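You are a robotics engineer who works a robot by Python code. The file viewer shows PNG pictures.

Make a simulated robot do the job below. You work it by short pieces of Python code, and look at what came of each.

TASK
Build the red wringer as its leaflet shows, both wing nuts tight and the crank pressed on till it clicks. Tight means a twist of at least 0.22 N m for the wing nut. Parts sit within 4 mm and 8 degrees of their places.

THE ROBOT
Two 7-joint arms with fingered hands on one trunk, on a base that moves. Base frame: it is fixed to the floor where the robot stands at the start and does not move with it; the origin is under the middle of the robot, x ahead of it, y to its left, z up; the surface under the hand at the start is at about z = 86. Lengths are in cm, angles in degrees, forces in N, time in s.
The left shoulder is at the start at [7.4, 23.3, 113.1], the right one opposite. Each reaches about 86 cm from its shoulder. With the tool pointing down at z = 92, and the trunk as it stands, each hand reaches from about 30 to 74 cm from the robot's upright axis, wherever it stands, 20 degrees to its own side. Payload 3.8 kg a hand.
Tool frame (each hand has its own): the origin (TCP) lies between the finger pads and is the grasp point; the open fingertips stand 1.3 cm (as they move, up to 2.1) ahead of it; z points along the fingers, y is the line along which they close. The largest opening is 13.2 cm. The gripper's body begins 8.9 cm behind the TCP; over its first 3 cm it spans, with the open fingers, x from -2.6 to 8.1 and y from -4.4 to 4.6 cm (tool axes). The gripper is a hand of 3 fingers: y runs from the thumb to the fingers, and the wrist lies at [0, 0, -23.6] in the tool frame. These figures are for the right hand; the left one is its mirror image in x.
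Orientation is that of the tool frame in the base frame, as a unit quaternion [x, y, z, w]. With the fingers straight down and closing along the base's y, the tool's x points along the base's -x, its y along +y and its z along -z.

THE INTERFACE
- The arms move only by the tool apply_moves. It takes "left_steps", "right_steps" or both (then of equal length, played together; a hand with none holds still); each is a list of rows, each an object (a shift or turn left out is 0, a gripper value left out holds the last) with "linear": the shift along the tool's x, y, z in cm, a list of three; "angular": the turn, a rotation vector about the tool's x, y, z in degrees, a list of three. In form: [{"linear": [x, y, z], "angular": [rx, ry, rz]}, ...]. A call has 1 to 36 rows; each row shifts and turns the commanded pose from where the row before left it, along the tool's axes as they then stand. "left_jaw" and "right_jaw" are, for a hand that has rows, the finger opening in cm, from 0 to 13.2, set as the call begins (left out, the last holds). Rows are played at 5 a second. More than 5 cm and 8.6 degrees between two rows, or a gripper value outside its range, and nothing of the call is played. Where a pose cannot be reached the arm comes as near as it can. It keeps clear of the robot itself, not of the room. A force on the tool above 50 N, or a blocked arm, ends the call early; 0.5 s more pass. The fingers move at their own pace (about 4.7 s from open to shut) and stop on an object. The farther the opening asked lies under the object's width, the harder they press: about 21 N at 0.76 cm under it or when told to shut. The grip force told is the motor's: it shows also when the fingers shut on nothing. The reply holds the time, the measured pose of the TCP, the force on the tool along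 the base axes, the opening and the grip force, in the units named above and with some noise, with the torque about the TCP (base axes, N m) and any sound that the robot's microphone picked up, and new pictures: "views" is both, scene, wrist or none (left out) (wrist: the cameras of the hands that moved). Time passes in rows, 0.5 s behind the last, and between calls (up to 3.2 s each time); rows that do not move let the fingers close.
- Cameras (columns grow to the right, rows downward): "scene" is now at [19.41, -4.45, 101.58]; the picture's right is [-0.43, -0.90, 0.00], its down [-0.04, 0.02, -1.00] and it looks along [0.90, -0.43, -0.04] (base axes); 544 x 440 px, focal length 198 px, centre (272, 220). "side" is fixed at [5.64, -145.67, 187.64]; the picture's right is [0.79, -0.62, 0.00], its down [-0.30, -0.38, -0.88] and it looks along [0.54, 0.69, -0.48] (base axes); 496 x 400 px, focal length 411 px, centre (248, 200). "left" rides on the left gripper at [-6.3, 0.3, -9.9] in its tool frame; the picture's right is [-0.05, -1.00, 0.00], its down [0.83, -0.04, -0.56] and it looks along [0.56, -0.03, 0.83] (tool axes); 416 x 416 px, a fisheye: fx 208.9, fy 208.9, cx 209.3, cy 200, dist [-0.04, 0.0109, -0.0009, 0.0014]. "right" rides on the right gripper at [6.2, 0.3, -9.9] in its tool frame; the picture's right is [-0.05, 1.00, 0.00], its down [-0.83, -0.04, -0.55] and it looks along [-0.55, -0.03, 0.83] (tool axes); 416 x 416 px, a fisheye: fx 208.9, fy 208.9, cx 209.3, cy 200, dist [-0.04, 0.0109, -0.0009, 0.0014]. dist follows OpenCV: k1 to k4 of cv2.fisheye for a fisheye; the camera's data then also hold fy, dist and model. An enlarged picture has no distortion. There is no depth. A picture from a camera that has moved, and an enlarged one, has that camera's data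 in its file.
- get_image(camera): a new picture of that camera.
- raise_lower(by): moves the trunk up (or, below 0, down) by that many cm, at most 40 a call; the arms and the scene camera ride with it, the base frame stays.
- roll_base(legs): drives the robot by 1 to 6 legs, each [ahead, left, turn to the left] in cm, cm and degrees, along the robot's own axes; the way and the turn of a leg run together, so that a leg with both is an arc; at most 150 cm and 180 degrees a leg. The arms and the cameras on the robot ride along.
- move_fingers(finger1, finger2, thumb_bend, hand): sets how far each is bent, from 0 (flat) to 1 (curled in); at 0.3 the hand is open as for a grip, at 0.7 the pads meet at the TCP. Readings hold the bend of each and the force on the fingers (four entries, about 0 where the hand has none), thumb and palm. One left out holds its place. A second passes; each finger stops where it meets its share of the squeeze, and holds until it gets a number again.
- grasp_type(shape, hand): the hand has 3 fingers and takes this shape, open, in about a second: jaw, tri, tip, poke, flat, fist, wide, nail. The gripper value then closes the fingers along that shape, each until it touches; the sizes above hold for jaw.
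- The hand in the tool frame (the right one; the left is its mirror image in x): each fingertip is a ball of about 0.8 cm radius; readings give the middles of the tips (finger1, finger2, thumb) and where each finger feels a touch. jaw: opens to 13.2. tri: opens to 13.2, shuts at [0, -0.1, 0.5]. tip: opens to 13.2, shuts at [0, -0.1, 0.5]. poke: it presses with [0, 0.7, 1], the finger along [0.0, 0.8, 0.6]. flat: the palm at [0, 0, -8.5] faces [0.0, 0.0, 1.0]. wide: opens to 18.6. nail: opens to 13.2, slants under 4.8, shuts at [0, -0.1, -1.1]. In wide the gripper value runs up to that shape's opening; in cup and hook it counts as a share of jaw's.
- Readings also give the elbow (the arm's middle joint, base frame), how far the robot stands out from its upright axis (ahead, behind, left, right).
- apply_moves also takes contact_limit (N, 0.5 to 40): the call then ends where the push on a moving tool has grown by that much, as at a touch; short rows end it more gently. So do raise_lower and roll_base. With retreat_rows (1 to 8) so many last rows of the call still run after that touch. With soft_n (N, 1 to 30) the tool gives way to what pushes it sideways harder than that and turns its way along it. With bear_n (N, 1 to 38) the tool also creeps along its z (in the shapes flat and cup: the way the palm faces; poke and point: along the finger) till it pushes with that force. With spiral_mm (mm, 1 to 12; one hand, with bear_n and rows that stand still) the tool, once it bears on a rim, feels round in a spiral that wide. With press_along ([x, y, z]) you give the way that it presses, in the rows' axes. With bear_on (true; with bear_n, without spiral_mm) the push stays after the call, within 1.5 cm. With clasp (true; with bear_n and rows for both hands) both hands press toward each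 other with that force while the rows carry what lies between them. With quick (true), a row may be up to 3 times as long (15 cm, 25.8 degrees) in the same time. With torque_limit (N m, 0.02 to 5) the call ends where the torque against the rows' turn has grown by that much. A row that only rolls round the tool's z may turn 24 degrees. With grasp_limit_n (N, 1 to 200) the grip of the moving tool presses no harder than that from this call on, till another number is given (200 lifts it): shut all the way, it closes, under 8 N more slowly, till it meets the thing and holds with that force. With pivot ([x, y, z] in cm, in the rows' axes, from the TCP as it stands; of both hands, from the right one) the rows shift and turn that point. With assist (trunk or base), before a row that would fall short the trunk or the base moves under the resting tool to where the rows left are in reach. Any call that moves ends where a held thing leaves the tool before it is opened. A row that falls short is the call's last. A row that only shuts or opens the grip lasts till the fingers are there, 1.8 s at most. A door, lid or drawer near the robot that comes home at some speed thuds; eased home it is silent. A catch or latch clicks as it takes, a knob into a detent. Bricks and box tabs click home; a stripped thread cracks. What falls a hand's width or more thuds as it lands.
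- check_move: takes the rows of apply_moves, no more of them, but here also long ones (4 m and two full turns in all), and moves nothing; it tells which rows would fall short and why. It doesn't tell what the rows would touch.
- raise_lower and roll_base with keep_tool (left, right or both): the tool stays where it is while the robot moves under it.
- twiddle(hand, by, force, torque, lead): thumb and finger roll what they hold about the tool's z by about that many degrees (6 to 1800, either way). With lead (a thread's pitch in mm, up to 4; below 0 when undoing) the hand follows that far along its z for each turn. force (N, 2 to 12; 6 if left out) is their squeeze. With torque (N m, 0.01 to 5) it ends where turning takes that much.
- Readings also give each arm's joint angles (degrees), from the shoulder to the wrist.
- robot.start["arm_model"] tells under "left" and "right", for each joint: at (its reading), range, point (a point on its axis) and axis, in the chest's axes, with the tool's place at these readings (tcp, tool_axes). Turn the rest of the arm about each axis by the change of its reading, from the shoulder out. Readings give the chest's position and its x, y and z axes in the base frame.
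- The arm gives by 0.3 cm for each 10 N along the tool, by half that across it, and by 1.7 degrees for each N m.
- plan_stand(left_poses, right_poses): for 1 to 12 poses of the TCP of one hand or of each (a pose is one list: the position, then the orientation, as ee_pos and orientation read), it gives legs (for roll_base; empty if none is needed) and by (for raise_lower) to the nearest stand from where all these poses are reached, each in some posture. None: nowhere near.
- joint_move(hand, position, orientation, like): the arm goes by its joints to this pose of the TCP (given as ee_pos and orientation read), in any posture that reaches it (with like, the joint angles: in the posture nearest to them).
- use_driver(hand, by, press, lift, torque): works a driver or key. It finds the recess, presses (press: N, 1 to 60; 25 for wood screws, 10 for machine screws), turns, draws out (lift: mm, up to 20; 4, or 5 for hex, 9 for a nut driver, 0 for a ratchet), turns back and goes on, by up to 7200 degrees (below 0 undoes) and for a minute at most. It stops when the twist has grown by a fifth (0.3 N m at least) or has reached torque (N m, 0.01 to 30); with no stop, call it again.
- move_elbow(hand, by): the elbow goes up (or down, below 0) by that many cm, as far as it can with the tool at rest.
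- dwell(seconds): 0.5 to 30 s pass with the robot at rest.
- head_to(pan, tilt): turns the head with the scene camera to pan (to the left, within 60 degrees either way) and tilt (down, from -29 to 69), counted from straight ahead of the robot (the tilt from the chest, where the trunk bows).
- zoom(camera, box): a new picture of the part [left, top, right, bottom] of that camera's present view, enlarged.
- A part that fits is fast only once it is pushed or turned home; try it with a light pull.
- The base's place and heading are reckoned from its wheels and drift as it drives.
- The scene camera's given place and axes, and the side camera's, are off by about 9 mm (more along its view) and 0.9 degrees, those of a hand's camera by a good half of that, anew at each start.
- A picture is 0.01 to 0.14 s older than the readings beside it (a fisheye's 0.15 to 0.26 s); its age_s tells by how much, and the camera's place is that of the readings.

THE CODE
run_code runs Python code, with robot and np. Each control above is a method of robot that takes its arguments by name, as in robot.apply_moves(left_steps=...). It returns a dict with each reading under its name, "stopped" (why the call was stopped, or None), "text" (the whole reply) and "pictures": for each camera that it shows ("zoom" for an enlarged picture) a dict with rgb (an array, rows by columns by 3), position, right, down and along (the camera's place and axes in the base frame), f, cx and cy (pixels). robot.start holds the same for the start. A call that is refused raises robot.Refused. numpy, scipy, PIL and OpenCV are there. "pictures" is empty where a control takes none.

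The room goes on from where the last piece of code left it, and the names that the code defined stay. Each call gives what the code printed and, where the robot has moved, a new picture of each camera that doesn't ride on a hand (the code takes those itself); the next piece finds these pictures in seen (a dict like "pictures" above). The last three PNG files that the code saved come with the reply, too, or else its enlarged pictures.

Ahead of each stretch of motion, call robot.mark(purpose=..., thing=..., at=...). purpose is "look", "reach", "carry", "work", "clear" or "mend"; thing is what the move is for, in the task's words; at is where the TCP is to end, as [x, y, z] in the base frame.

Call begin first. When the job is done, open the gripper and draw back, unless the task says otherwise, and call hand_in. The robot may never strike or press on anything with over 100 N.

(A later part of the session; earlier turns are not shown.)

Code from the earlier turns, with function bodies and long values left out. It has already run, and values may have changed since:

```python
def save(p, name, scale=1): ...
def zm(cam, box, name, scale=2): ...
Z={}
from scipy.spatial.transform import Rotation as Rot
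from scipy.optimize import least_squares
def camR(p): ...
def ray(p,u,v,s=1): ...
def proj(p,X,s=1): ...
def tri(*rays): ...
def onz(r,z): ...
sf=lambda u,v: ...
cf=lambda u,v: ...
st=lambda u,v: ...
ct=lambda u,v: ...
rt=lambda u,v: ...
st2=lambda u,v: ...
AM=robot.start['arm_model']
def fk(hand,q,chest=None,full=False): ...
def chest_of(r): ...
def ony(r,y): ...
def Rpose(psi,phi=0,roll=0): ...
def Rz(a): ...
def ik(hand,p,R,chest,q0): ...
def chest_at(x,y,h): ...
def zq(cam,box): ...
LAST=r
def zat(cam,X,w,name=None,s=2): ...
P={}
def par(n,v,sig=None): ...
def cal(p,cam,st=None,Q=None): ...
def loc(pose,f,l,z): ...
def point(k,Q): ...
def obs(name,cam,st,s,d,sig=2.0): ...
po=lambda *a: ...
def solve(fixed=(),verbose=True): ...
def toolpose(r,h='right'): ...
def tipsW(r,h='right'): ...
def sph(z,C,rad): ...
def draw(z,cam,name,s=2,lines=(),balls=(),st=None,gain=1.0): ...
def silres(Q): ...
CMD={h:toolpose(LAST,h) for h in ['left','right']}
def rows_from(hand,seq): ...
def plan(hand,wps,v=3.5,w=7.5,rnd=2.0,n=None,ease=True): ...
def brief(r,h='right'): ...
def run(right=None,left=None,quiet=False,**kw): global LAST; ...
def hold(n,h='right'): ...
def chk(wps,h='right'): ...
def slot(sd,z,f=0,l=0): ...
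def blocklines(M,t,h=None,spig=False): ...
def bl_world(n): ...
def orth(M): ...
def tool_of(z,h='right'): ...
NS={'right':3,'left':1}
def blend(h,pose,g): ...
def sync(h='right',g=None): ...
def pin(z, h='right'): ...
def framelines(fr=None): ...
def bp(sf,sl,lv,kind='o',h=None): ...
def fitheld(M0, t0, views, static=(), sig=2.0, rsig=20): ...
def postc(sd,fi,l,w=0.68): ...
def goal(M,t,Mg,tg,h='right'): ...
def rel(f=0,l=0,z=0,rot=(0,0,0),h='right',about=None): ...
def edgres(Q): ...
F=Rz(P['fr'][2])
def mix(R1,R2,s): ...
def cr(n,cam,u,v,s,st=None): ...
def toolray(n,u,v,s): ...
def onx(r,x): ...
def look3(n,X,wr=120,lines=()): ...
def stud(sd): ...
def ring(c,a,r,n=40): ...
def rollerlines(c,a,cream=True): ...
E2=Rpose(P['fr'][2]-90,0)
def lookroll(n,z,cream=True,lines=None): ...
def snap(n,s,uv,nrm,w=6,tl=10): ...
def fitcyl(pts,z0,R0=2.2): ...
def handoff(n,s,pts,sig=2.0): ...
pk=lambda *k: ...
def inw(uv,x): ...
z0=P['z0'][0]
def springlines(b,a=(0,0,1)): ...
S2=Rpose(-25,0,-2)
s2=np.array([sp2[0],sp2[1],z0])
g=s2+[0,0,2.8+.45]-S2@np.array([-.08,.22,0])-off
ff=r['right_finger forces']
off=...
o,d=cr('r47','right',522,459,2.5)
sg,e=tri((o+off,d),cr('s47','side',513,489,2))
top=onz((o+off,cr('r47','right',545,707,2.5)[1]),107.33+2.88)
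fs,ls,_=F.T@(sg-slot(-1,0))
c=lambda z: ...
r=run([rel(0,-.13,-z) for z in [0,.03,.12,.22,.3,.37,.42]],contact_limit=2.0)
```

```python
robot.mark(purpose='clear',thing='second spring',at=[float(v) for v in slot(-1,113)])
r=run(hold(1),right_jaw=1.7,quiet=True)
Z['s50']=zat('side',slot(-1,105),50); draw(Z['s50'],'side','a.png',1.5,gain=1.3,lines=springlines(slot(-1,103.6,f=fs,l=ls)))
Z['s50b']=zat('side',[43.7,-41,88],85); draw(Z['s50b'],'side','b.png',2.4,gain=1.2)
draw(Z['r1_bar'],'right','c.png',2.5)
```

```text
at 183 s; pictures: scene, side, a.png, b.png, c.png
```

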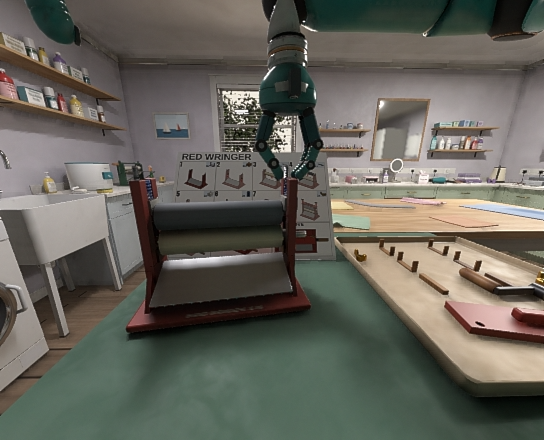

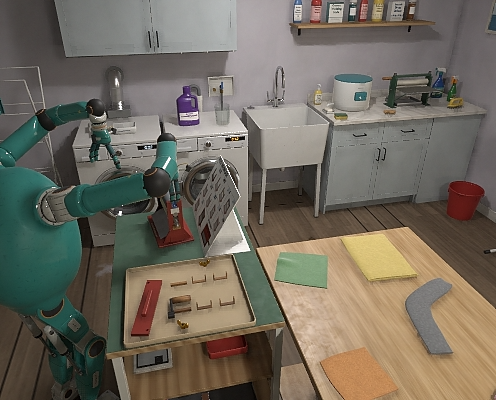

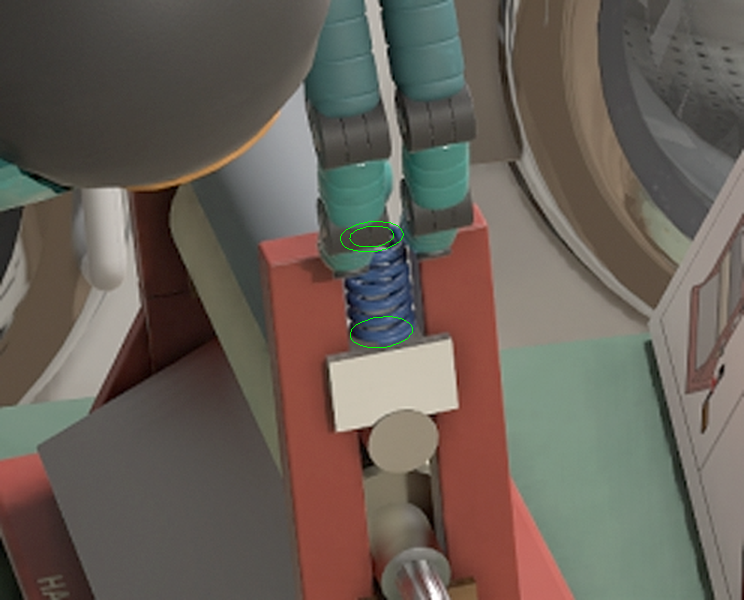

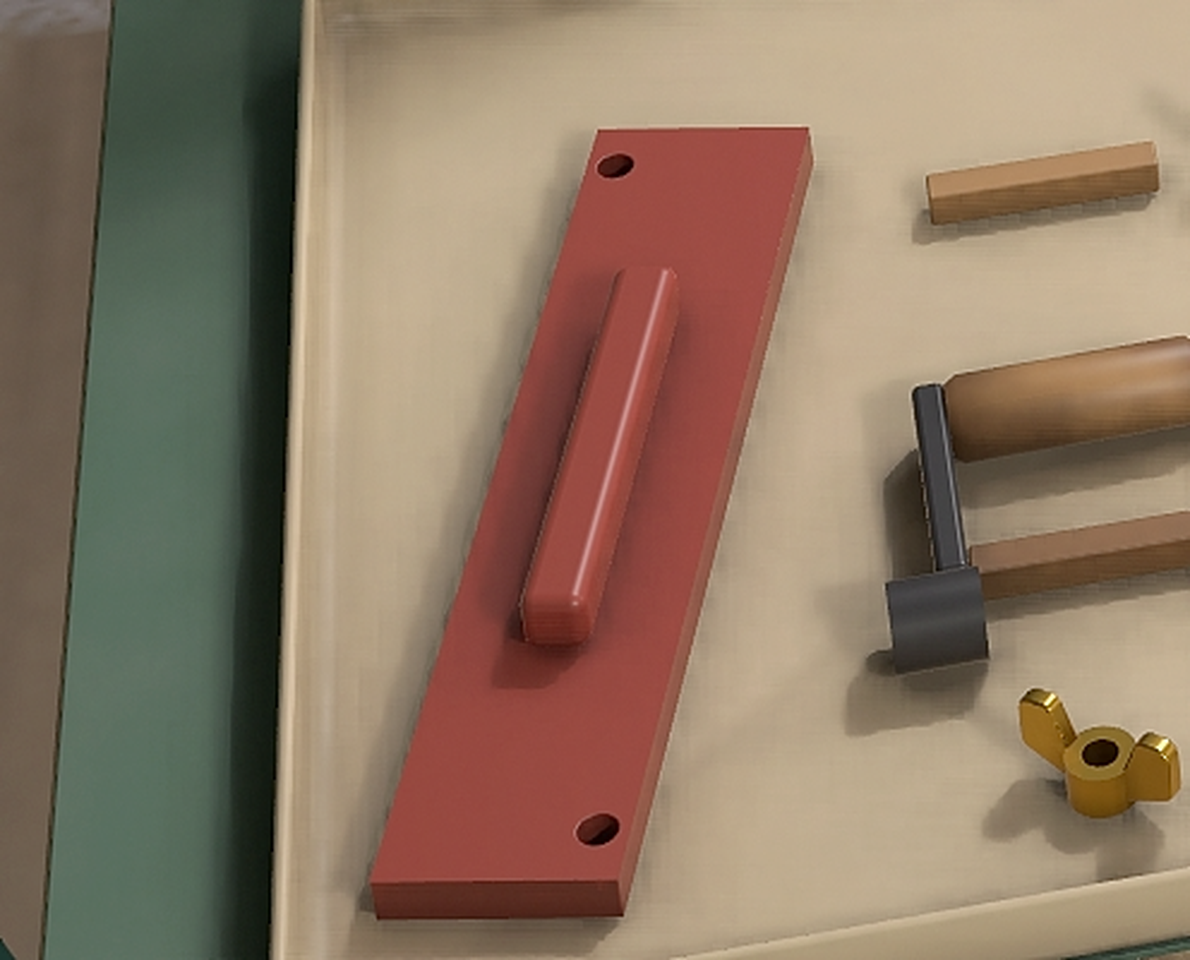

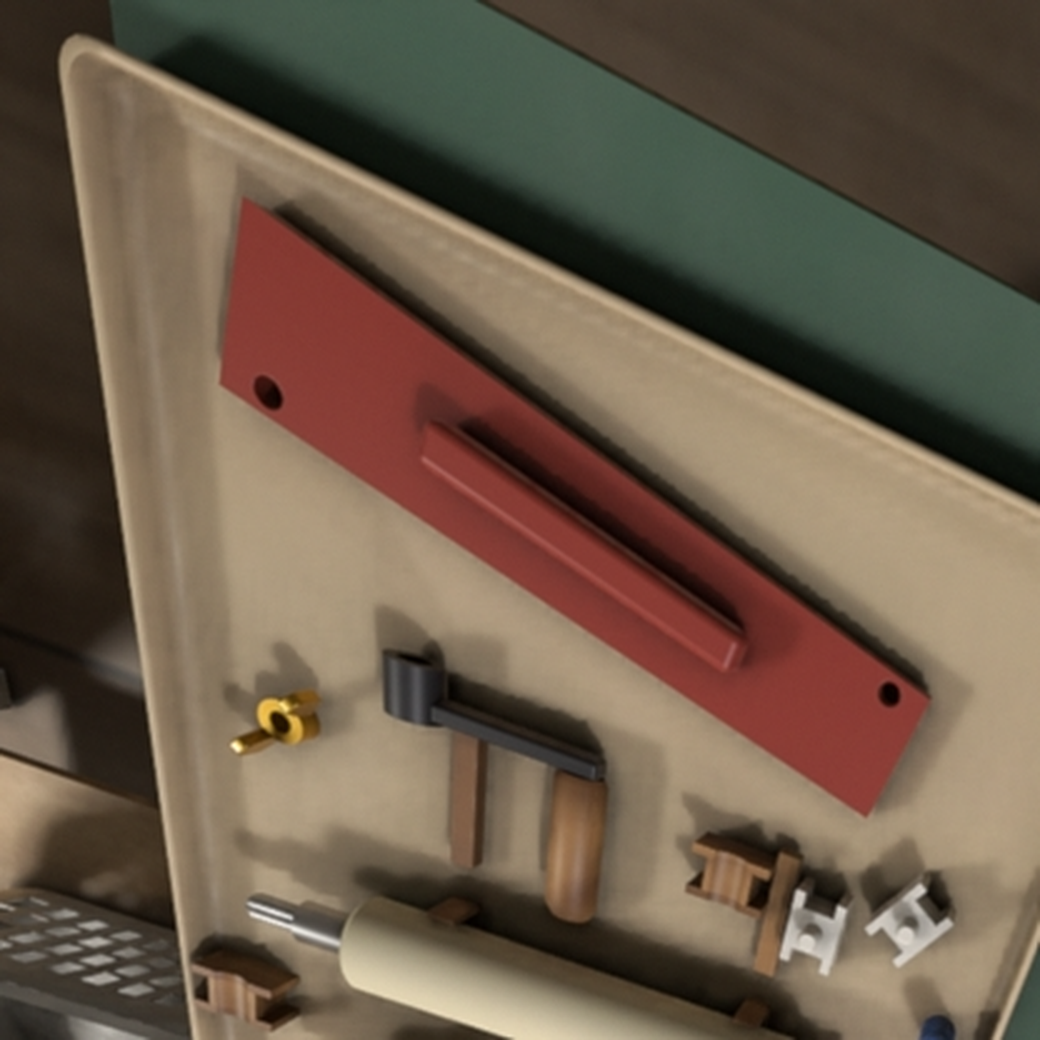

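```python
S=lambda u,v:cr('s50b','side',u,v,2.4); Rr=lambda u,v:cr('r1_bar','right',u,v,2.5,'st1')
pts={'hL':tri(S(615,165),Rr(889,694)),'hR':tri(S(598,829),Rr(268,392)),'NL':tri(S(597,129),Rr(930,702)),'FL':tri(S(809,126),Rr(865,818)),'NR':tri(S(371,883),Rr(244,197)),'FR':tri(S(619,880),Rr(219,383))}
for k,v in pts.items(): print(k,v)
bc=np.mean([pts[k][0] for k in ['NL','FL','NR','FR']],0); d=pts['NL'][0]+pts['FL'][0]-pts['NR'][0]-pts['FR'][0]; byaw=np.degrees(np.arctan2(d[1],d[0])); print(bc,byaw)
Mb=Rz(byaw-90)
for k,v in pts.items(): print(k,Mb.T@(v[0]-bc))
o,d=S(555,600); o2,d2=S(557,645); b_=onz((o2,d2),bc[2]); print('rib end',Mb.T@(b_-bc), ony((Mb.T@(o-bc),Mb.T@d),(Mb.T@(b_-bc))[1]+.1), Mb.T@(onz(S(522,632),bc[2]+.3)-bc),Mb.T@(onz(S(591,632),bc[2]+.3)-bc))
BR=Rpose(byaw-180,0,-1.5); g=bc+[0,0,1.05+.45]
p0,R0_=CMD['right']
chk([(p0+[0,0,6],R0_),([58,-27,110],mix(R0_,BR,.5)),(g+[0,0,8],BR),(g,BR),(g+[0,0,10],BR),([58,-27,113],mix(BR,E2,.5)),(slot(0,114),E2)])
```

```text
hL (array([ 48.93, -30.67,  87.65]), [0.01, 0.01])
hR (array([ 38.2 , -51.49,  87.61]), [0.01, 0.01])
NL (array([ 49.28, -29.  ,  87.6 ]), [0.06, 0.06])
FL (array([ 53.68, -32.47,  87.68]), [0.01, 0.01])
NR (array([ 33.45, -49.73,  87.55]), [0.01, 0.01])
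FR (array([ 37.87, -53.14,  87.57]), [0.04, 0.04])
[ 43.57 -41.08  87.6 ] 52.62242181624648
hL [-2.06 11.53  0.05]
hR [  2.05 -11.53   0.  ]
NL [-2.8  13.07  0.  ]
FL [ 2.8  12.98  0.08]
NR [ -2.79 -13.01  -0.05]
FR [  2.79 -13.04  -0.03]
rib end [-0.06 -5.74  0.  ] [ 0.03 -5.64  1.34] [-0.88 -5.61  0.3 ] [ 0.76 -5.64  0.3 ]
right hand would fall short: row 3, 4, 5, 6 (row 3: joint 2 at its end (1 is at the shoulder); short by 12.6 cm and 29.0 degrees; another posture of the arm reaches the last pose; with assist the robot looks for a place from which the rows are in reach)
right fingertips at the last pose, as now bent (base frame): [[72.8, -2.3, 113.4], [73.5, 0.0, 113.5], [76.3, -2.0, 113.6]]
at 183 s; pictures: scene, side
```

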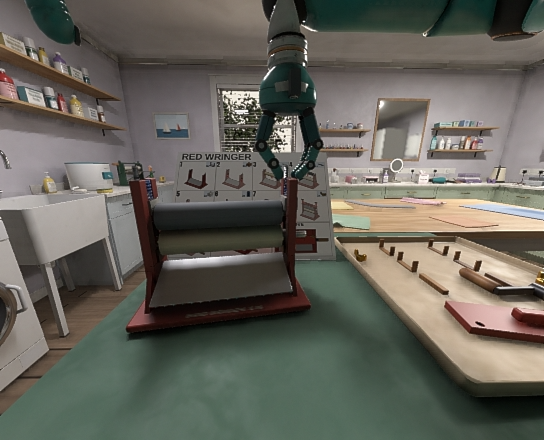

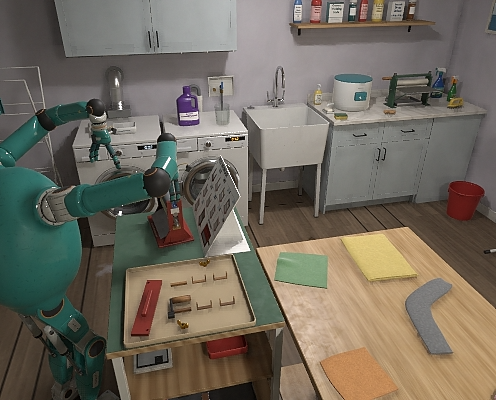

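```python
ch=chest_of(LAST)
def swivel(p,R,hand='right',q0=None):
    lo,hi=np.array(AM[hand]['range']).T; out=[]
    for q3 in range(-140,100,20):
        best=None
        for init in ([60,110,q3,120,-70,50,30],[-20,110,q3,120,-70,50,30]):
            def f(x):
                q=np.insert(x,2,q3); t,T=fk(hand,q,ch); return np.r_[(t-p),np.degrees(Rot.from_matrix(T@R.T).as_rotvec())*.5]
            s=least_squares(f,np.delete(init,2).astype(float),bounds=(np.delete(lo,2),np.delete(hi,2)))
            if best is None or s.cost<best.cost-1e-6: best=s
        q=np.insert(best.x,2,q3)
        if best.cost<1e-3: print('   ',np.round(q),np.round(fk(hand,q,ch,True)[2][3]))
for dz in (0,5):
    print('dz',dz); swivel(g+[0,0,dz],BR)
for name,w in {'low':[(p0+[0,0,6],R0_),([62,-30,106],mix(R0_,BR,.5)),([54,-44,95],BR),(g+[0,0,3],BR),(g,BR),(g+[0,0,4],BR),([54,-44,96],BR),([60,-30,113],mix(BR,E2,.5)),(slot(0,114),E2)]}.items(): print(name); chk(w)
```

```text
dz 0
    [  37.  143. -100.  134.  -71.   24.   40.] [ 31. -40. 140.]
    [  4. 143. -80. 134. -17.  10.  -7.] [ 39. -36. 142.]
dz 5
low
right hand would fall short: row 4, 6, 7 (row 4: joint 2 at its end (1 is at the shoulder); short by 2.5 cm and 0.0 degrees; another posture of the arm reaches the last pose; with assist the robot looks for a place from which the rows are in reach)
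right fingertips at the last pose, as now bent (base frame): [[72.9, -2.3, 113.5], [73.5, 0.0, 113.5], [76.4, -2.0, 113.7]]
at 183 s; pictures: scene, side
```

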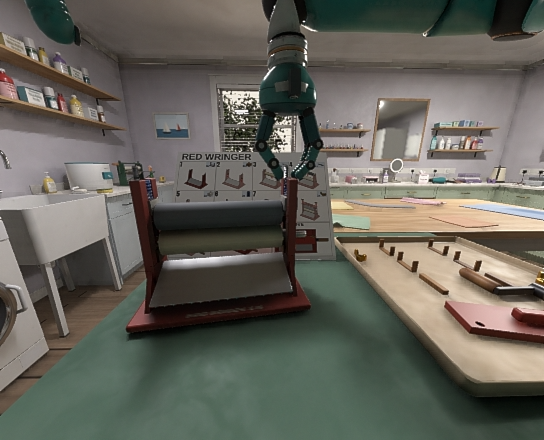

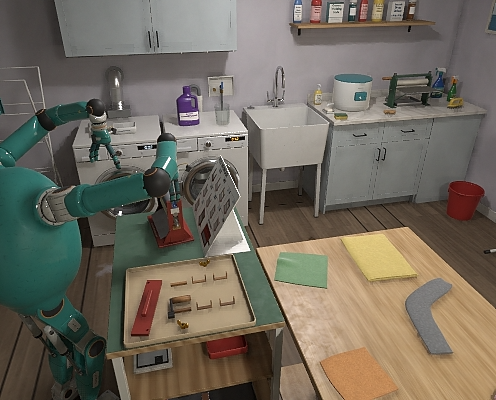

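```python
def minq2(p,R,ch):
    lo,hi=np.array(AM['right']['range']).T; hi=hi.copy(); hi[1]=179
    def f(q):
        t,T=fk('right',q,ch); return np.r_[(t-p)*10,np.degrees(Rot.from_matrix(T@R.T).as_rotvec())*5,(q[2]+90)*.1]
    return least_squares(f,[30,135,-90,125,-60,30,30.],bounds=(lo,hi)).x
for ph,ro in [(0,0),(-6,0),(6,0),(0,-6),(0,6),(-6,-6)]:
    print(ph,ro,[np.round(minq2(g+[0,0,dz],Rpose(byaw-180,ph,ro),ch)[[1,3,5]]).tolist() for dz in (0,2,4)])
for h in (15,10):
    c2=(Rz(h-19.9)@(ch[0]-[20.91,6.62,0])+[20.91,6.62,0],Rz(h-19.9)@ch[1])
    print('heading',h,[np.round(minq2(g+[0,0,dz],BR,c2)[[1,3,5]]).tolist() for dz in (0,2,4,8)],np.round(ik('right',stud(1)+[0,0,1.5],Rpose(-16),c2,np.array([100,45,-76,68,-76,100,0.]))[0]))
for p in [(47,-41,92),(50,-41,94),(54,-40,98),(58,-37,104),(62,-32,110),(66,-24,114)]:
    print(p,np.round(minq2(np.array(p),Rpose(byaw-180,-6,-3),ch)))
```

```text
0 0 [[142.0, 136.0, 13.0], [147.0, 136.0, 17.0], [151.0, 136.0, 21.0]]
-6 0 [[142.0, 133.0, 12.0], [146.0, 134.0, 15.0], [150.0, 134.0, 19.0]]
6 0 [[141.0, 137.0, 24.0], [145.0, 138.0, 27.0], [149.0, 138.0, 31.0]]
0 -6 [[141.0, 131.0, 23.0], [144.0, 131.0, 27.0], [148.0, 132.0, 31.0]]
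0 6 [[143.0, 140.0, 5.0], [148.0, 141.0, 6.0], [152.0, 141.0, 9.0]]
-6 -6 [[140.0, 129.0, 21.0], [144.0, 129.0, 24.0], [148.0, 129.0, 28.0]]
heading 15 [[139.0, 134.0, 28.0], [142.0, 134.0, 32.0], [146.0, 135.0, 37.0], [152.0, 135.0, 50.0]] [115.  44. -91.  69. -65.  90. -12.]
heading 10 [[134.0, 132.0, 39.0], [137.0, 133.0, 43.0], [140.0, 134.0, 48.0], [145.0, 134.0, 60.0]] [117.  35. -93.  60. -63.  90. -17.]
(47, -41, 92) [ 27. 145. -90. 128. -34.  26.   9.]
(50, -41, 94) [ 40. 145. -90. 125. -47.  37.  23.]
(54, -40, 98) [ 62. 144. -90. 122. -58.  56.  38.]
(58, -37, 104) [ 89. 140. -90. 118. -66.  80.  53.]
(62, -32, 110) [108. 129. -90. 115. -67.  95.  66.]
(66, -24, 114) [ -9. 179. -39. 105.  18.  65.   8.]
at 183 s; pictures: none, as the robot has not moved
```

```python
Z['c51']=zat('scene',[72,1,97],240); Z['c51t']=zat('scene',[55,-40,88],170)
robot.mark(purpose='reach',thing='top bar',at=[float(v) for v in g])
p0,R0_=CMD['right']
r=run(plan('right',[(p0+[0,0,5.5],R0_)],v=2),right_jaw=3.0,quiet=True); sync()
before=CMD['right']; xb=r['robot x, y, heading']
r=robot.roll_base(legs=[[0,0,-10]]); LAST=r; print(r['stopped'],xb,r['robot x, y, heading'],r['head pan, tilt'],r['left_ee_pos'])
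CMD={h:toolpose(r,h) for h in ['left','right']}; NS['right']=0; sync(); brief(r)
Z['c52']=zat('scene',[72,1,97],270); draw(Z['c52'],'scene','a.png',2,gain=1.3,lines=framelines())
def barlines(M,t):
    L=[[(-2.8,13.03,0),(2.8,13.03,0),(2.8,-13.03,0),(-2.8,-13.03,0),(-2.8,13.03,0)],[(-2.8,13.03,0),(-2.8,13.03,-1.13),(-2.8,-13.03,-1.13),(-2.8,-13.03,0)],[(-2.8,-13.03,-1.13),(2.8,-13.03,-1.13),(2.8,-13.03,0)],ring((-2.06,11.53,0),(0,0,1),.5),ring((2.06,-11.53,0),(0,0,1),.5)]
    return [np.array(l)@M.T+t for l in L]
Z['c52t']=zat('scene',[55,-40,88],170); draw(Z['c52t'],'scene','b.png',2,gain=1.2,lines=barlines(Mb,bc)+[ring(P['nut1'],(0,0,1),.4)])
```

```text
sync [ 71.53 -12.67 113.26] meas-cmd [0.11 0.05 0.09] [ 0.13  0.16 -0.16]
None [20.91, 6.62, 19.9] [21.36, 6.7, 10.0] [-45.9, 15.0] [58.0, 11.14, 116.88]
sync [ 67.5  -21.07 113.2 ] meas-cmd [ 0.02 -0.03 -0.01] [ 0.02  0.03 -0.09]
t 185.1 stop: None | pos [ 67.48 -21.04 113.21] err [-0.02  0.03  0.01] [-0.02 -0.03  0.09] F [0.3, 0.1, -1.0] M [0.01, -0.01, 0.01] w 2.92 gf 0.1 ff [0.0, 0.1, 0.0, 0.1, 0.1, 0.0]
   tips [[1.23, 2.25, 0.59], [-1.15, 2.29, 0.48], [0.0, -2.41, 0.39]] q [101.7, 87.9, -72.7, 102.7, -70.6, 102.2, -14.8] elb [46.47, -40.32, 130.63] chest [19.45, 6.24, 118.26]
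at 185 s; pictures: scene, side, a.png, b.png
```

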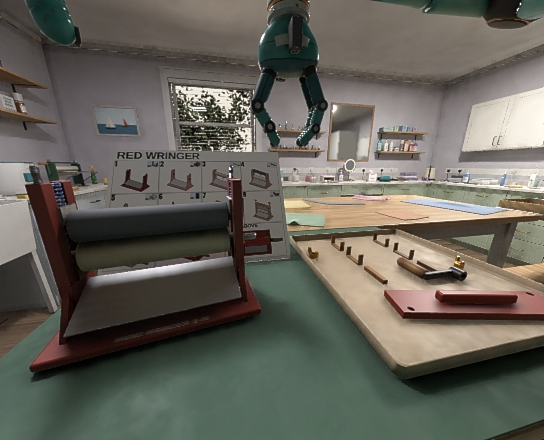

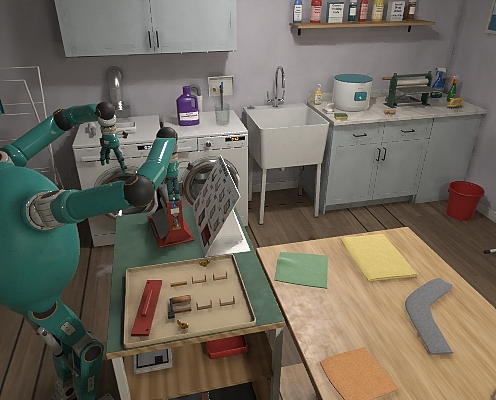

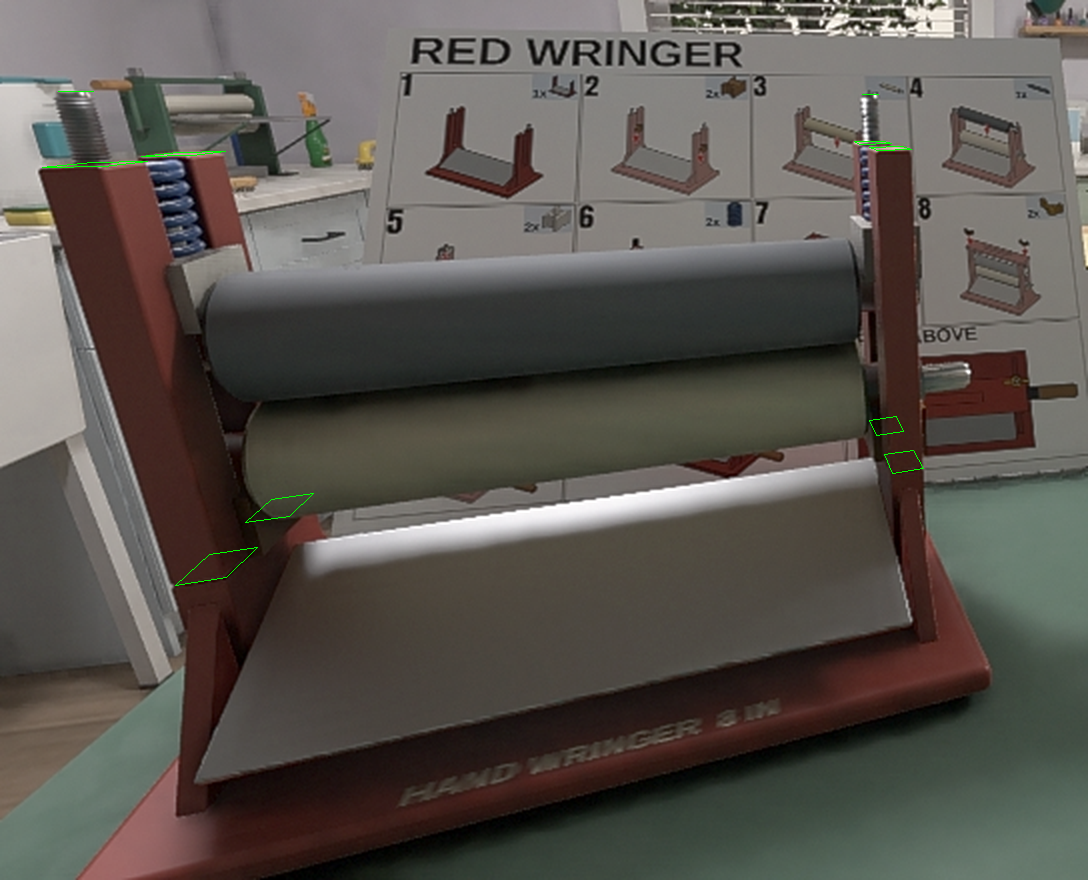

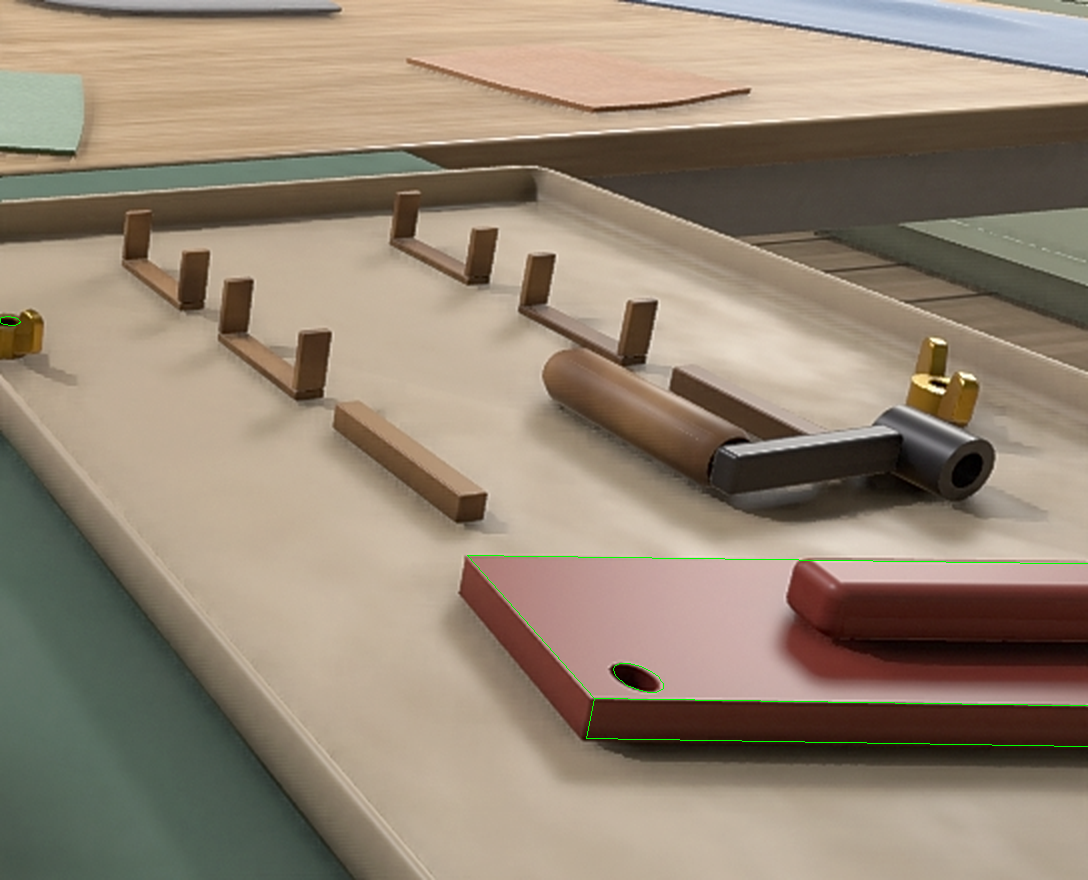

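```python
Z['cL53']=zat('scene',slot(1,106),91); draw(Z['cL53'],'scene','a.png',2,gain=1.5,lines=framelines())
Z['cR53']=zat('scene',slot(-1,102),91); draw(Z['cR53'],'scene','b.png',2,gain=1.5,lines=framelines())
p0,R0_=CMD['right']; g=bc+[0,0,0.98+.48]
chk([([58,-37,102],mix(R0_,BR,.7)),(g+[4,-.5,5.5],BR),(g+[0,0,3],BR),(g,BR),(g+[0,0,4],BR),([52,-40,100],BR),([60,-28,113],mix(BR,E2,.5)),(slot(0,115),E2),(slot(0,109),E2),(stud(1)+[0,0,4],Rpose(-16)),(stud(1)+[0,0,1],Rpose(-16))])
```

```text
every row is in reach
right fingertips at the last pose, as now bent (base frame): [[76.4, 7.5, 109.2], [74.1, 8.1, 109.3], [76.6, 12.3, 109.4]]
at 185 s; pictures: scene, side, a.png, b.png
```

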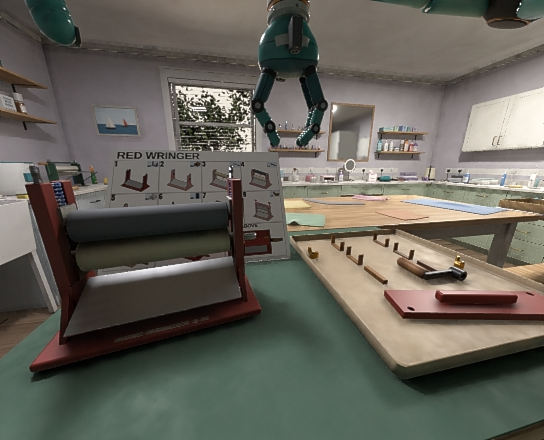

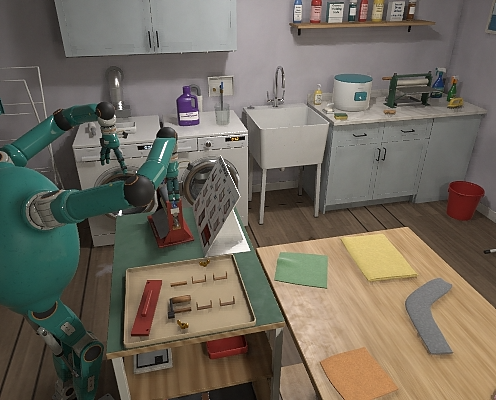

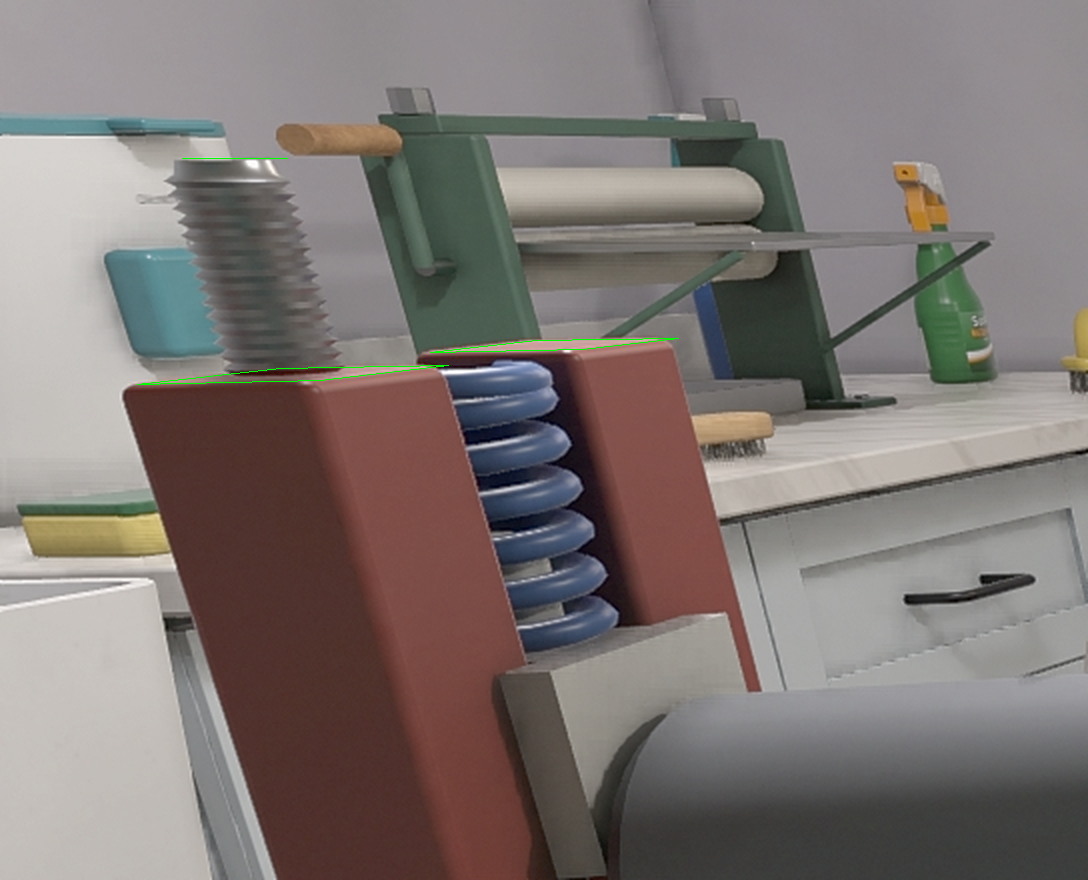

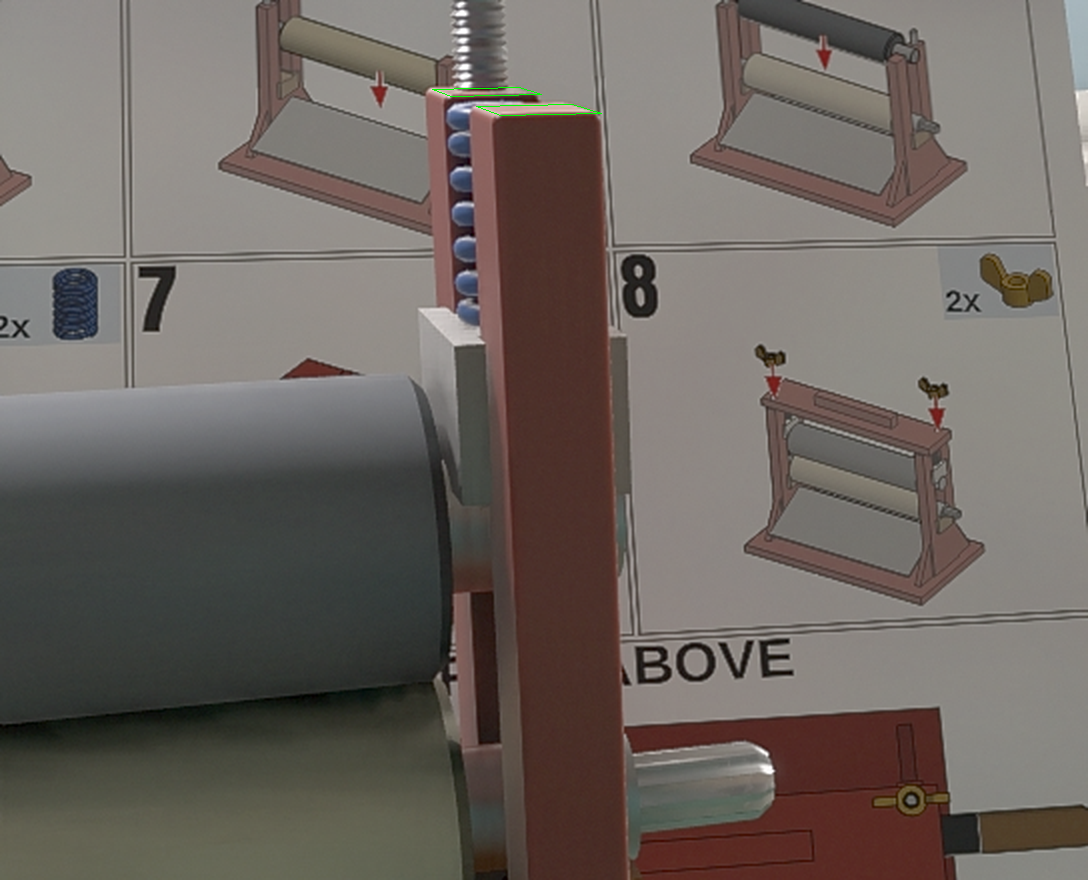

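```python
seq=plan('right',[([58,-37,102],mix(R0_,BR,.7)),(g+[3,-.5,5.5],BR),(g+[0,0,3],BR)],v=3,rnd=1.8)
r=run(seq+seq[-1:]); sync()
def riblines(M,t): return [np.array([(s*.82,y,.7) for y in np.linspace(-5.7,5.7,20)])@M.T+t for s in(-1,1)]+[np.array([(s*2.8,y,0) for y in np.linspace(-13.03,13.03,40)])@M.T+t for s in(-1,1)]+barlines(M,t)[3:]
Z['r54']=pin(zq('right',[90,0,330,300])); draw(Z['r54'],'right','a.png',2.5,lines=riblines(Mb,bc),gain=1.2)
Z['c54']=zat('scene',g,100); draw(Z['c54'],'scene','b.png',1.5,gain=1.2,balls=[(t,.75) for t in np.array(r['right_fingertips'])@CMD['right'][1].T+CMD['right'][0]])
```

```text
t 188.9 stop: None | pos [ 43.47 -41.14  92.25] err [-0.1  -0.06  0.19] [-0.24  0.04 -0.  ] F [-0.1, 0.0, -1.0] M [-0.02, 0.0, 0.0] w 2.92 gf 0.1 ff [0.0, 0.0, 0.0, 0.0, 0.0, 0.0]
   tips [[1.23, 2.25, 0.59], [-1.15, 2.29, 0.48], [0.0, -2.41, 0.39]] q [76.7, 139.9, -104.9, 133.2, -83.9, 57.5, 51.3] elb [19.31, -44.99, 132.08] chest [19.41, 6.21, 118.29]
   > right joints allow a turn about the tool's z of: [120.0, -220.0]
sync [ 43.54 -41.11  92.14] meas-cmd [-0.06 -0.05  0.15] [-0.2  -0.02  0.  ]
at 189 s; pictures: scene, side, a.png, b.png
```

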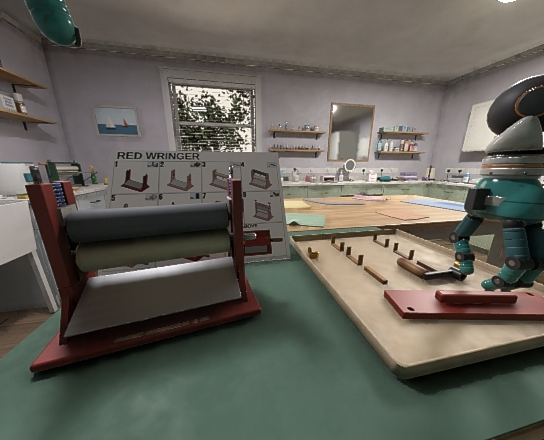

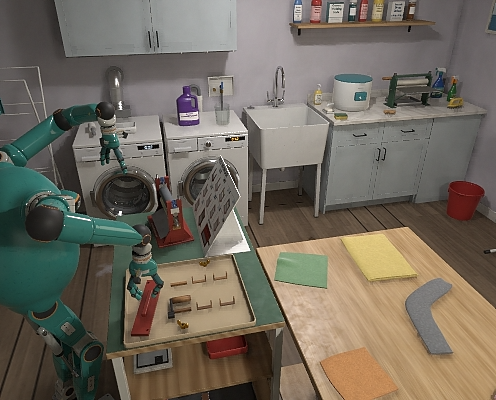

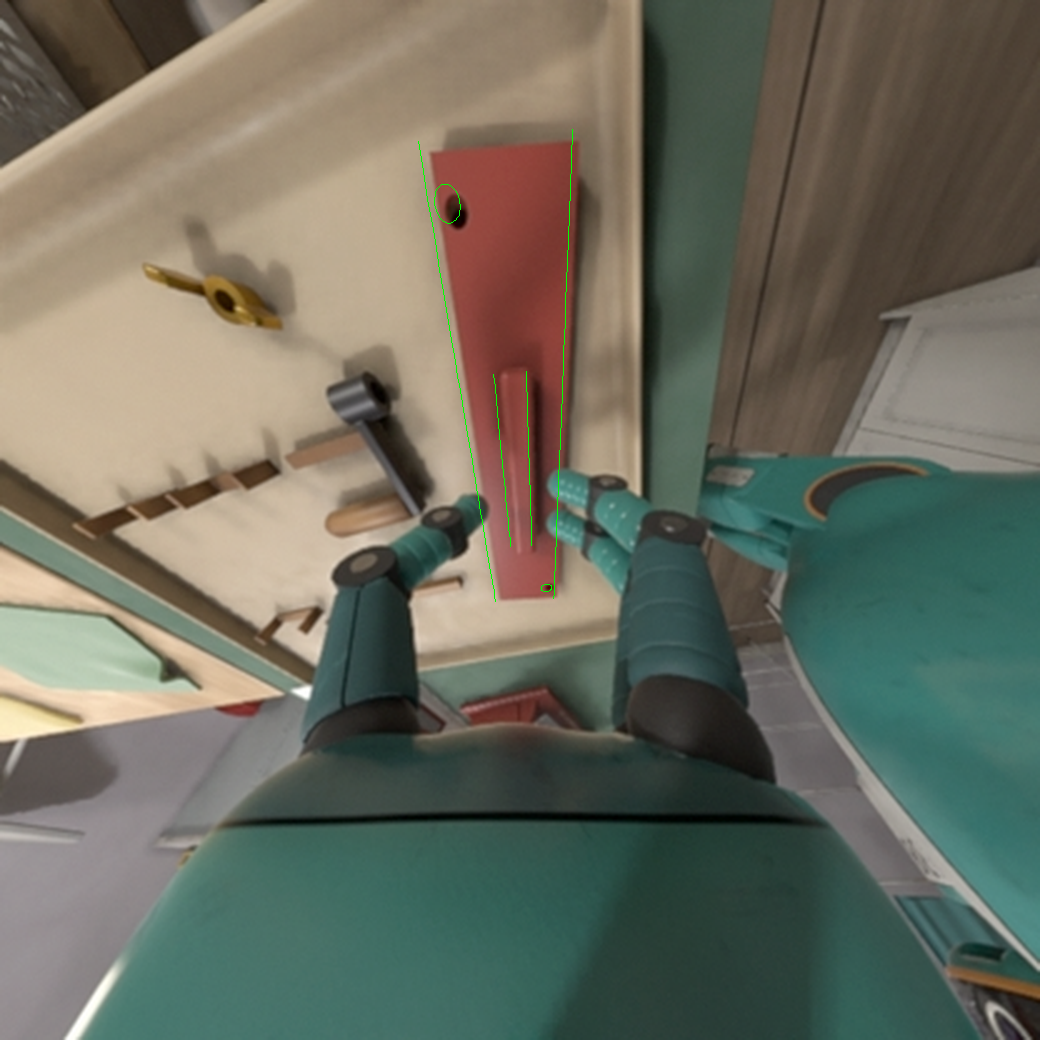

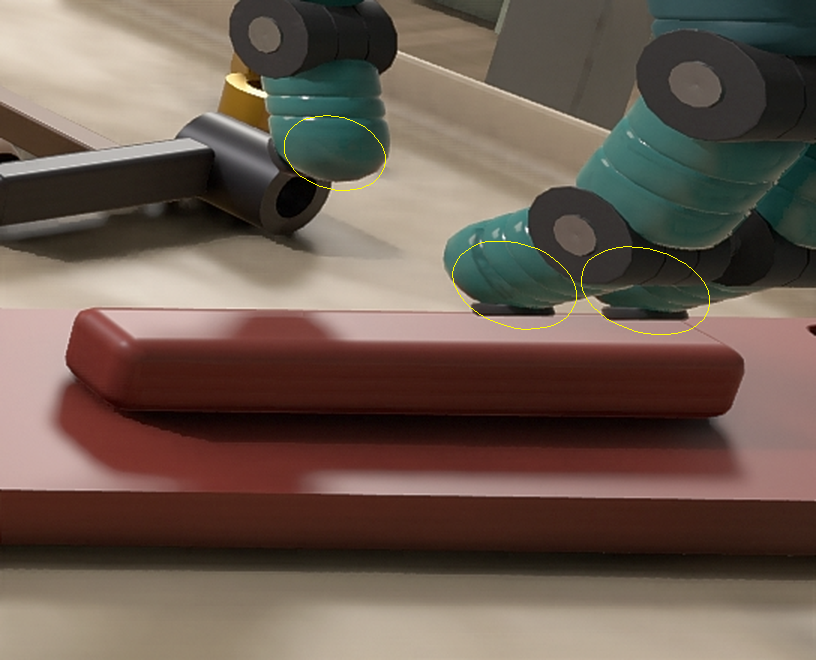

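```python
off=handoff('r54',2.5,[(pts['FR'][0],(430,153)),(pts['NR'][0],(579,141)),(pts['hR'][0],(453,209)),(pts['FL'][0],(499,600)),(pts['NL'][0],(559,597))],sig=1.2)
Z['r54n']=pin(zat('right',[48.5,-56.4,88],80))
g=bc+[0,0,0.97+.48]-off; print(g)
r=run(plan('right',[(g+[0,0,2.2],BR),(g+[0,0,.3],BR)],v=.8,rnd=0)+[(g+[0,0,.12],BR),(g,BR),(g,BR)],contact_limit=2.5)
Z['c55']=zat('scene',g,100); draw(Z['c55'],'scene','a.png',1.5,gain=1.2)
if max(r['right_finger forces'])<1:
    r=run(hold(1),right_jaw=0,grasp_limit_n=200)
    Z['c56']=zat('scene',g,100); draw(Z['c56'],'scene','b.png',1.5,gain=1.2)
    Z['s56']=zat('side',g,50); draw(Z['s56'],'side','c.png',2,gain=1.2)
```

```text
hand off [ 0.15 -0.25  0.22 -0.05 -0.02 -0.11] rms 1.6359334199711522
[ 43.42 -40.84  88.83]
t 191.4 stop: stopped in row 9 (right hand): the force on the tool changed by as much as was asked; the commanded pose now lies on the row's line, as far along as the tool got | pos [ 43.39 -40.81  89.09] err [0. 0. 0.] [0. 0. 0.] F [0.5, 0.8, 0.8] M [-0.03, 0.02, 0.0] w 2.99 gf 0.0 ff [0.1, 0.1, 0.0, 0.1, 0.5, 0.1]
   tips [[1.23, 2.25, 0.59], [-1.15, 2.29, 0.48], [0.0, -2.41, 0.39]] q [74.5, 135.6, -109.6, 132.9, -88.9, 50.9, 55.0] elb [21.24, -45.82, 131.87] chest [19.43, 6.25, 118.29]
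   > right_touch: [-, -, [-0.34, -2.67, 1.4]]
   > right joints allow a turn about the tool's z of: [110.0, -220.0]
   > stopped in row 9 (right hand): the force on the tool changed by as much as was asked; the commanded pose now lies on the row's line, as far along as the tool got
t 193.1 stop: None | pos [ 43.4  -40.82  89.04] err [ 0.01 -0.01 -0.05] [0.1  0.05 0.1 ] F [0.6, 0.3, -0.3] M [0.0, 0.01, -0.01] w 1.3 gf 21.1 ff [9.1, 8.6, 0.0, 0.1, 17.8, 0.1]
   tips [[1.13, 1.11, 0.47], [-1.14, 1.11, 0.57], [0.07, -1.56, 0.37]] q [74.5, 135.5, -109.7, 132.8, -88.8, 50.9, 54.9] elb [21.21, -45.86, 131.62] chest [19.44, 6.24, 118.29]
   > left_mean force: [0.01, -0.1, -0.05]
   > right_mean force: [-0.1, 0.17, 0.63]
   > right_touch: [[1.23, 0.5, 0.5], [-1.2, 0.52, 0.48], [-0.01, -1.06, 0.29]]
   > right joints allow a turn about the tool's z of: [110.0, -220.0]
at 193 s; pictures: scene, side, a.png, b.png, c.png
```

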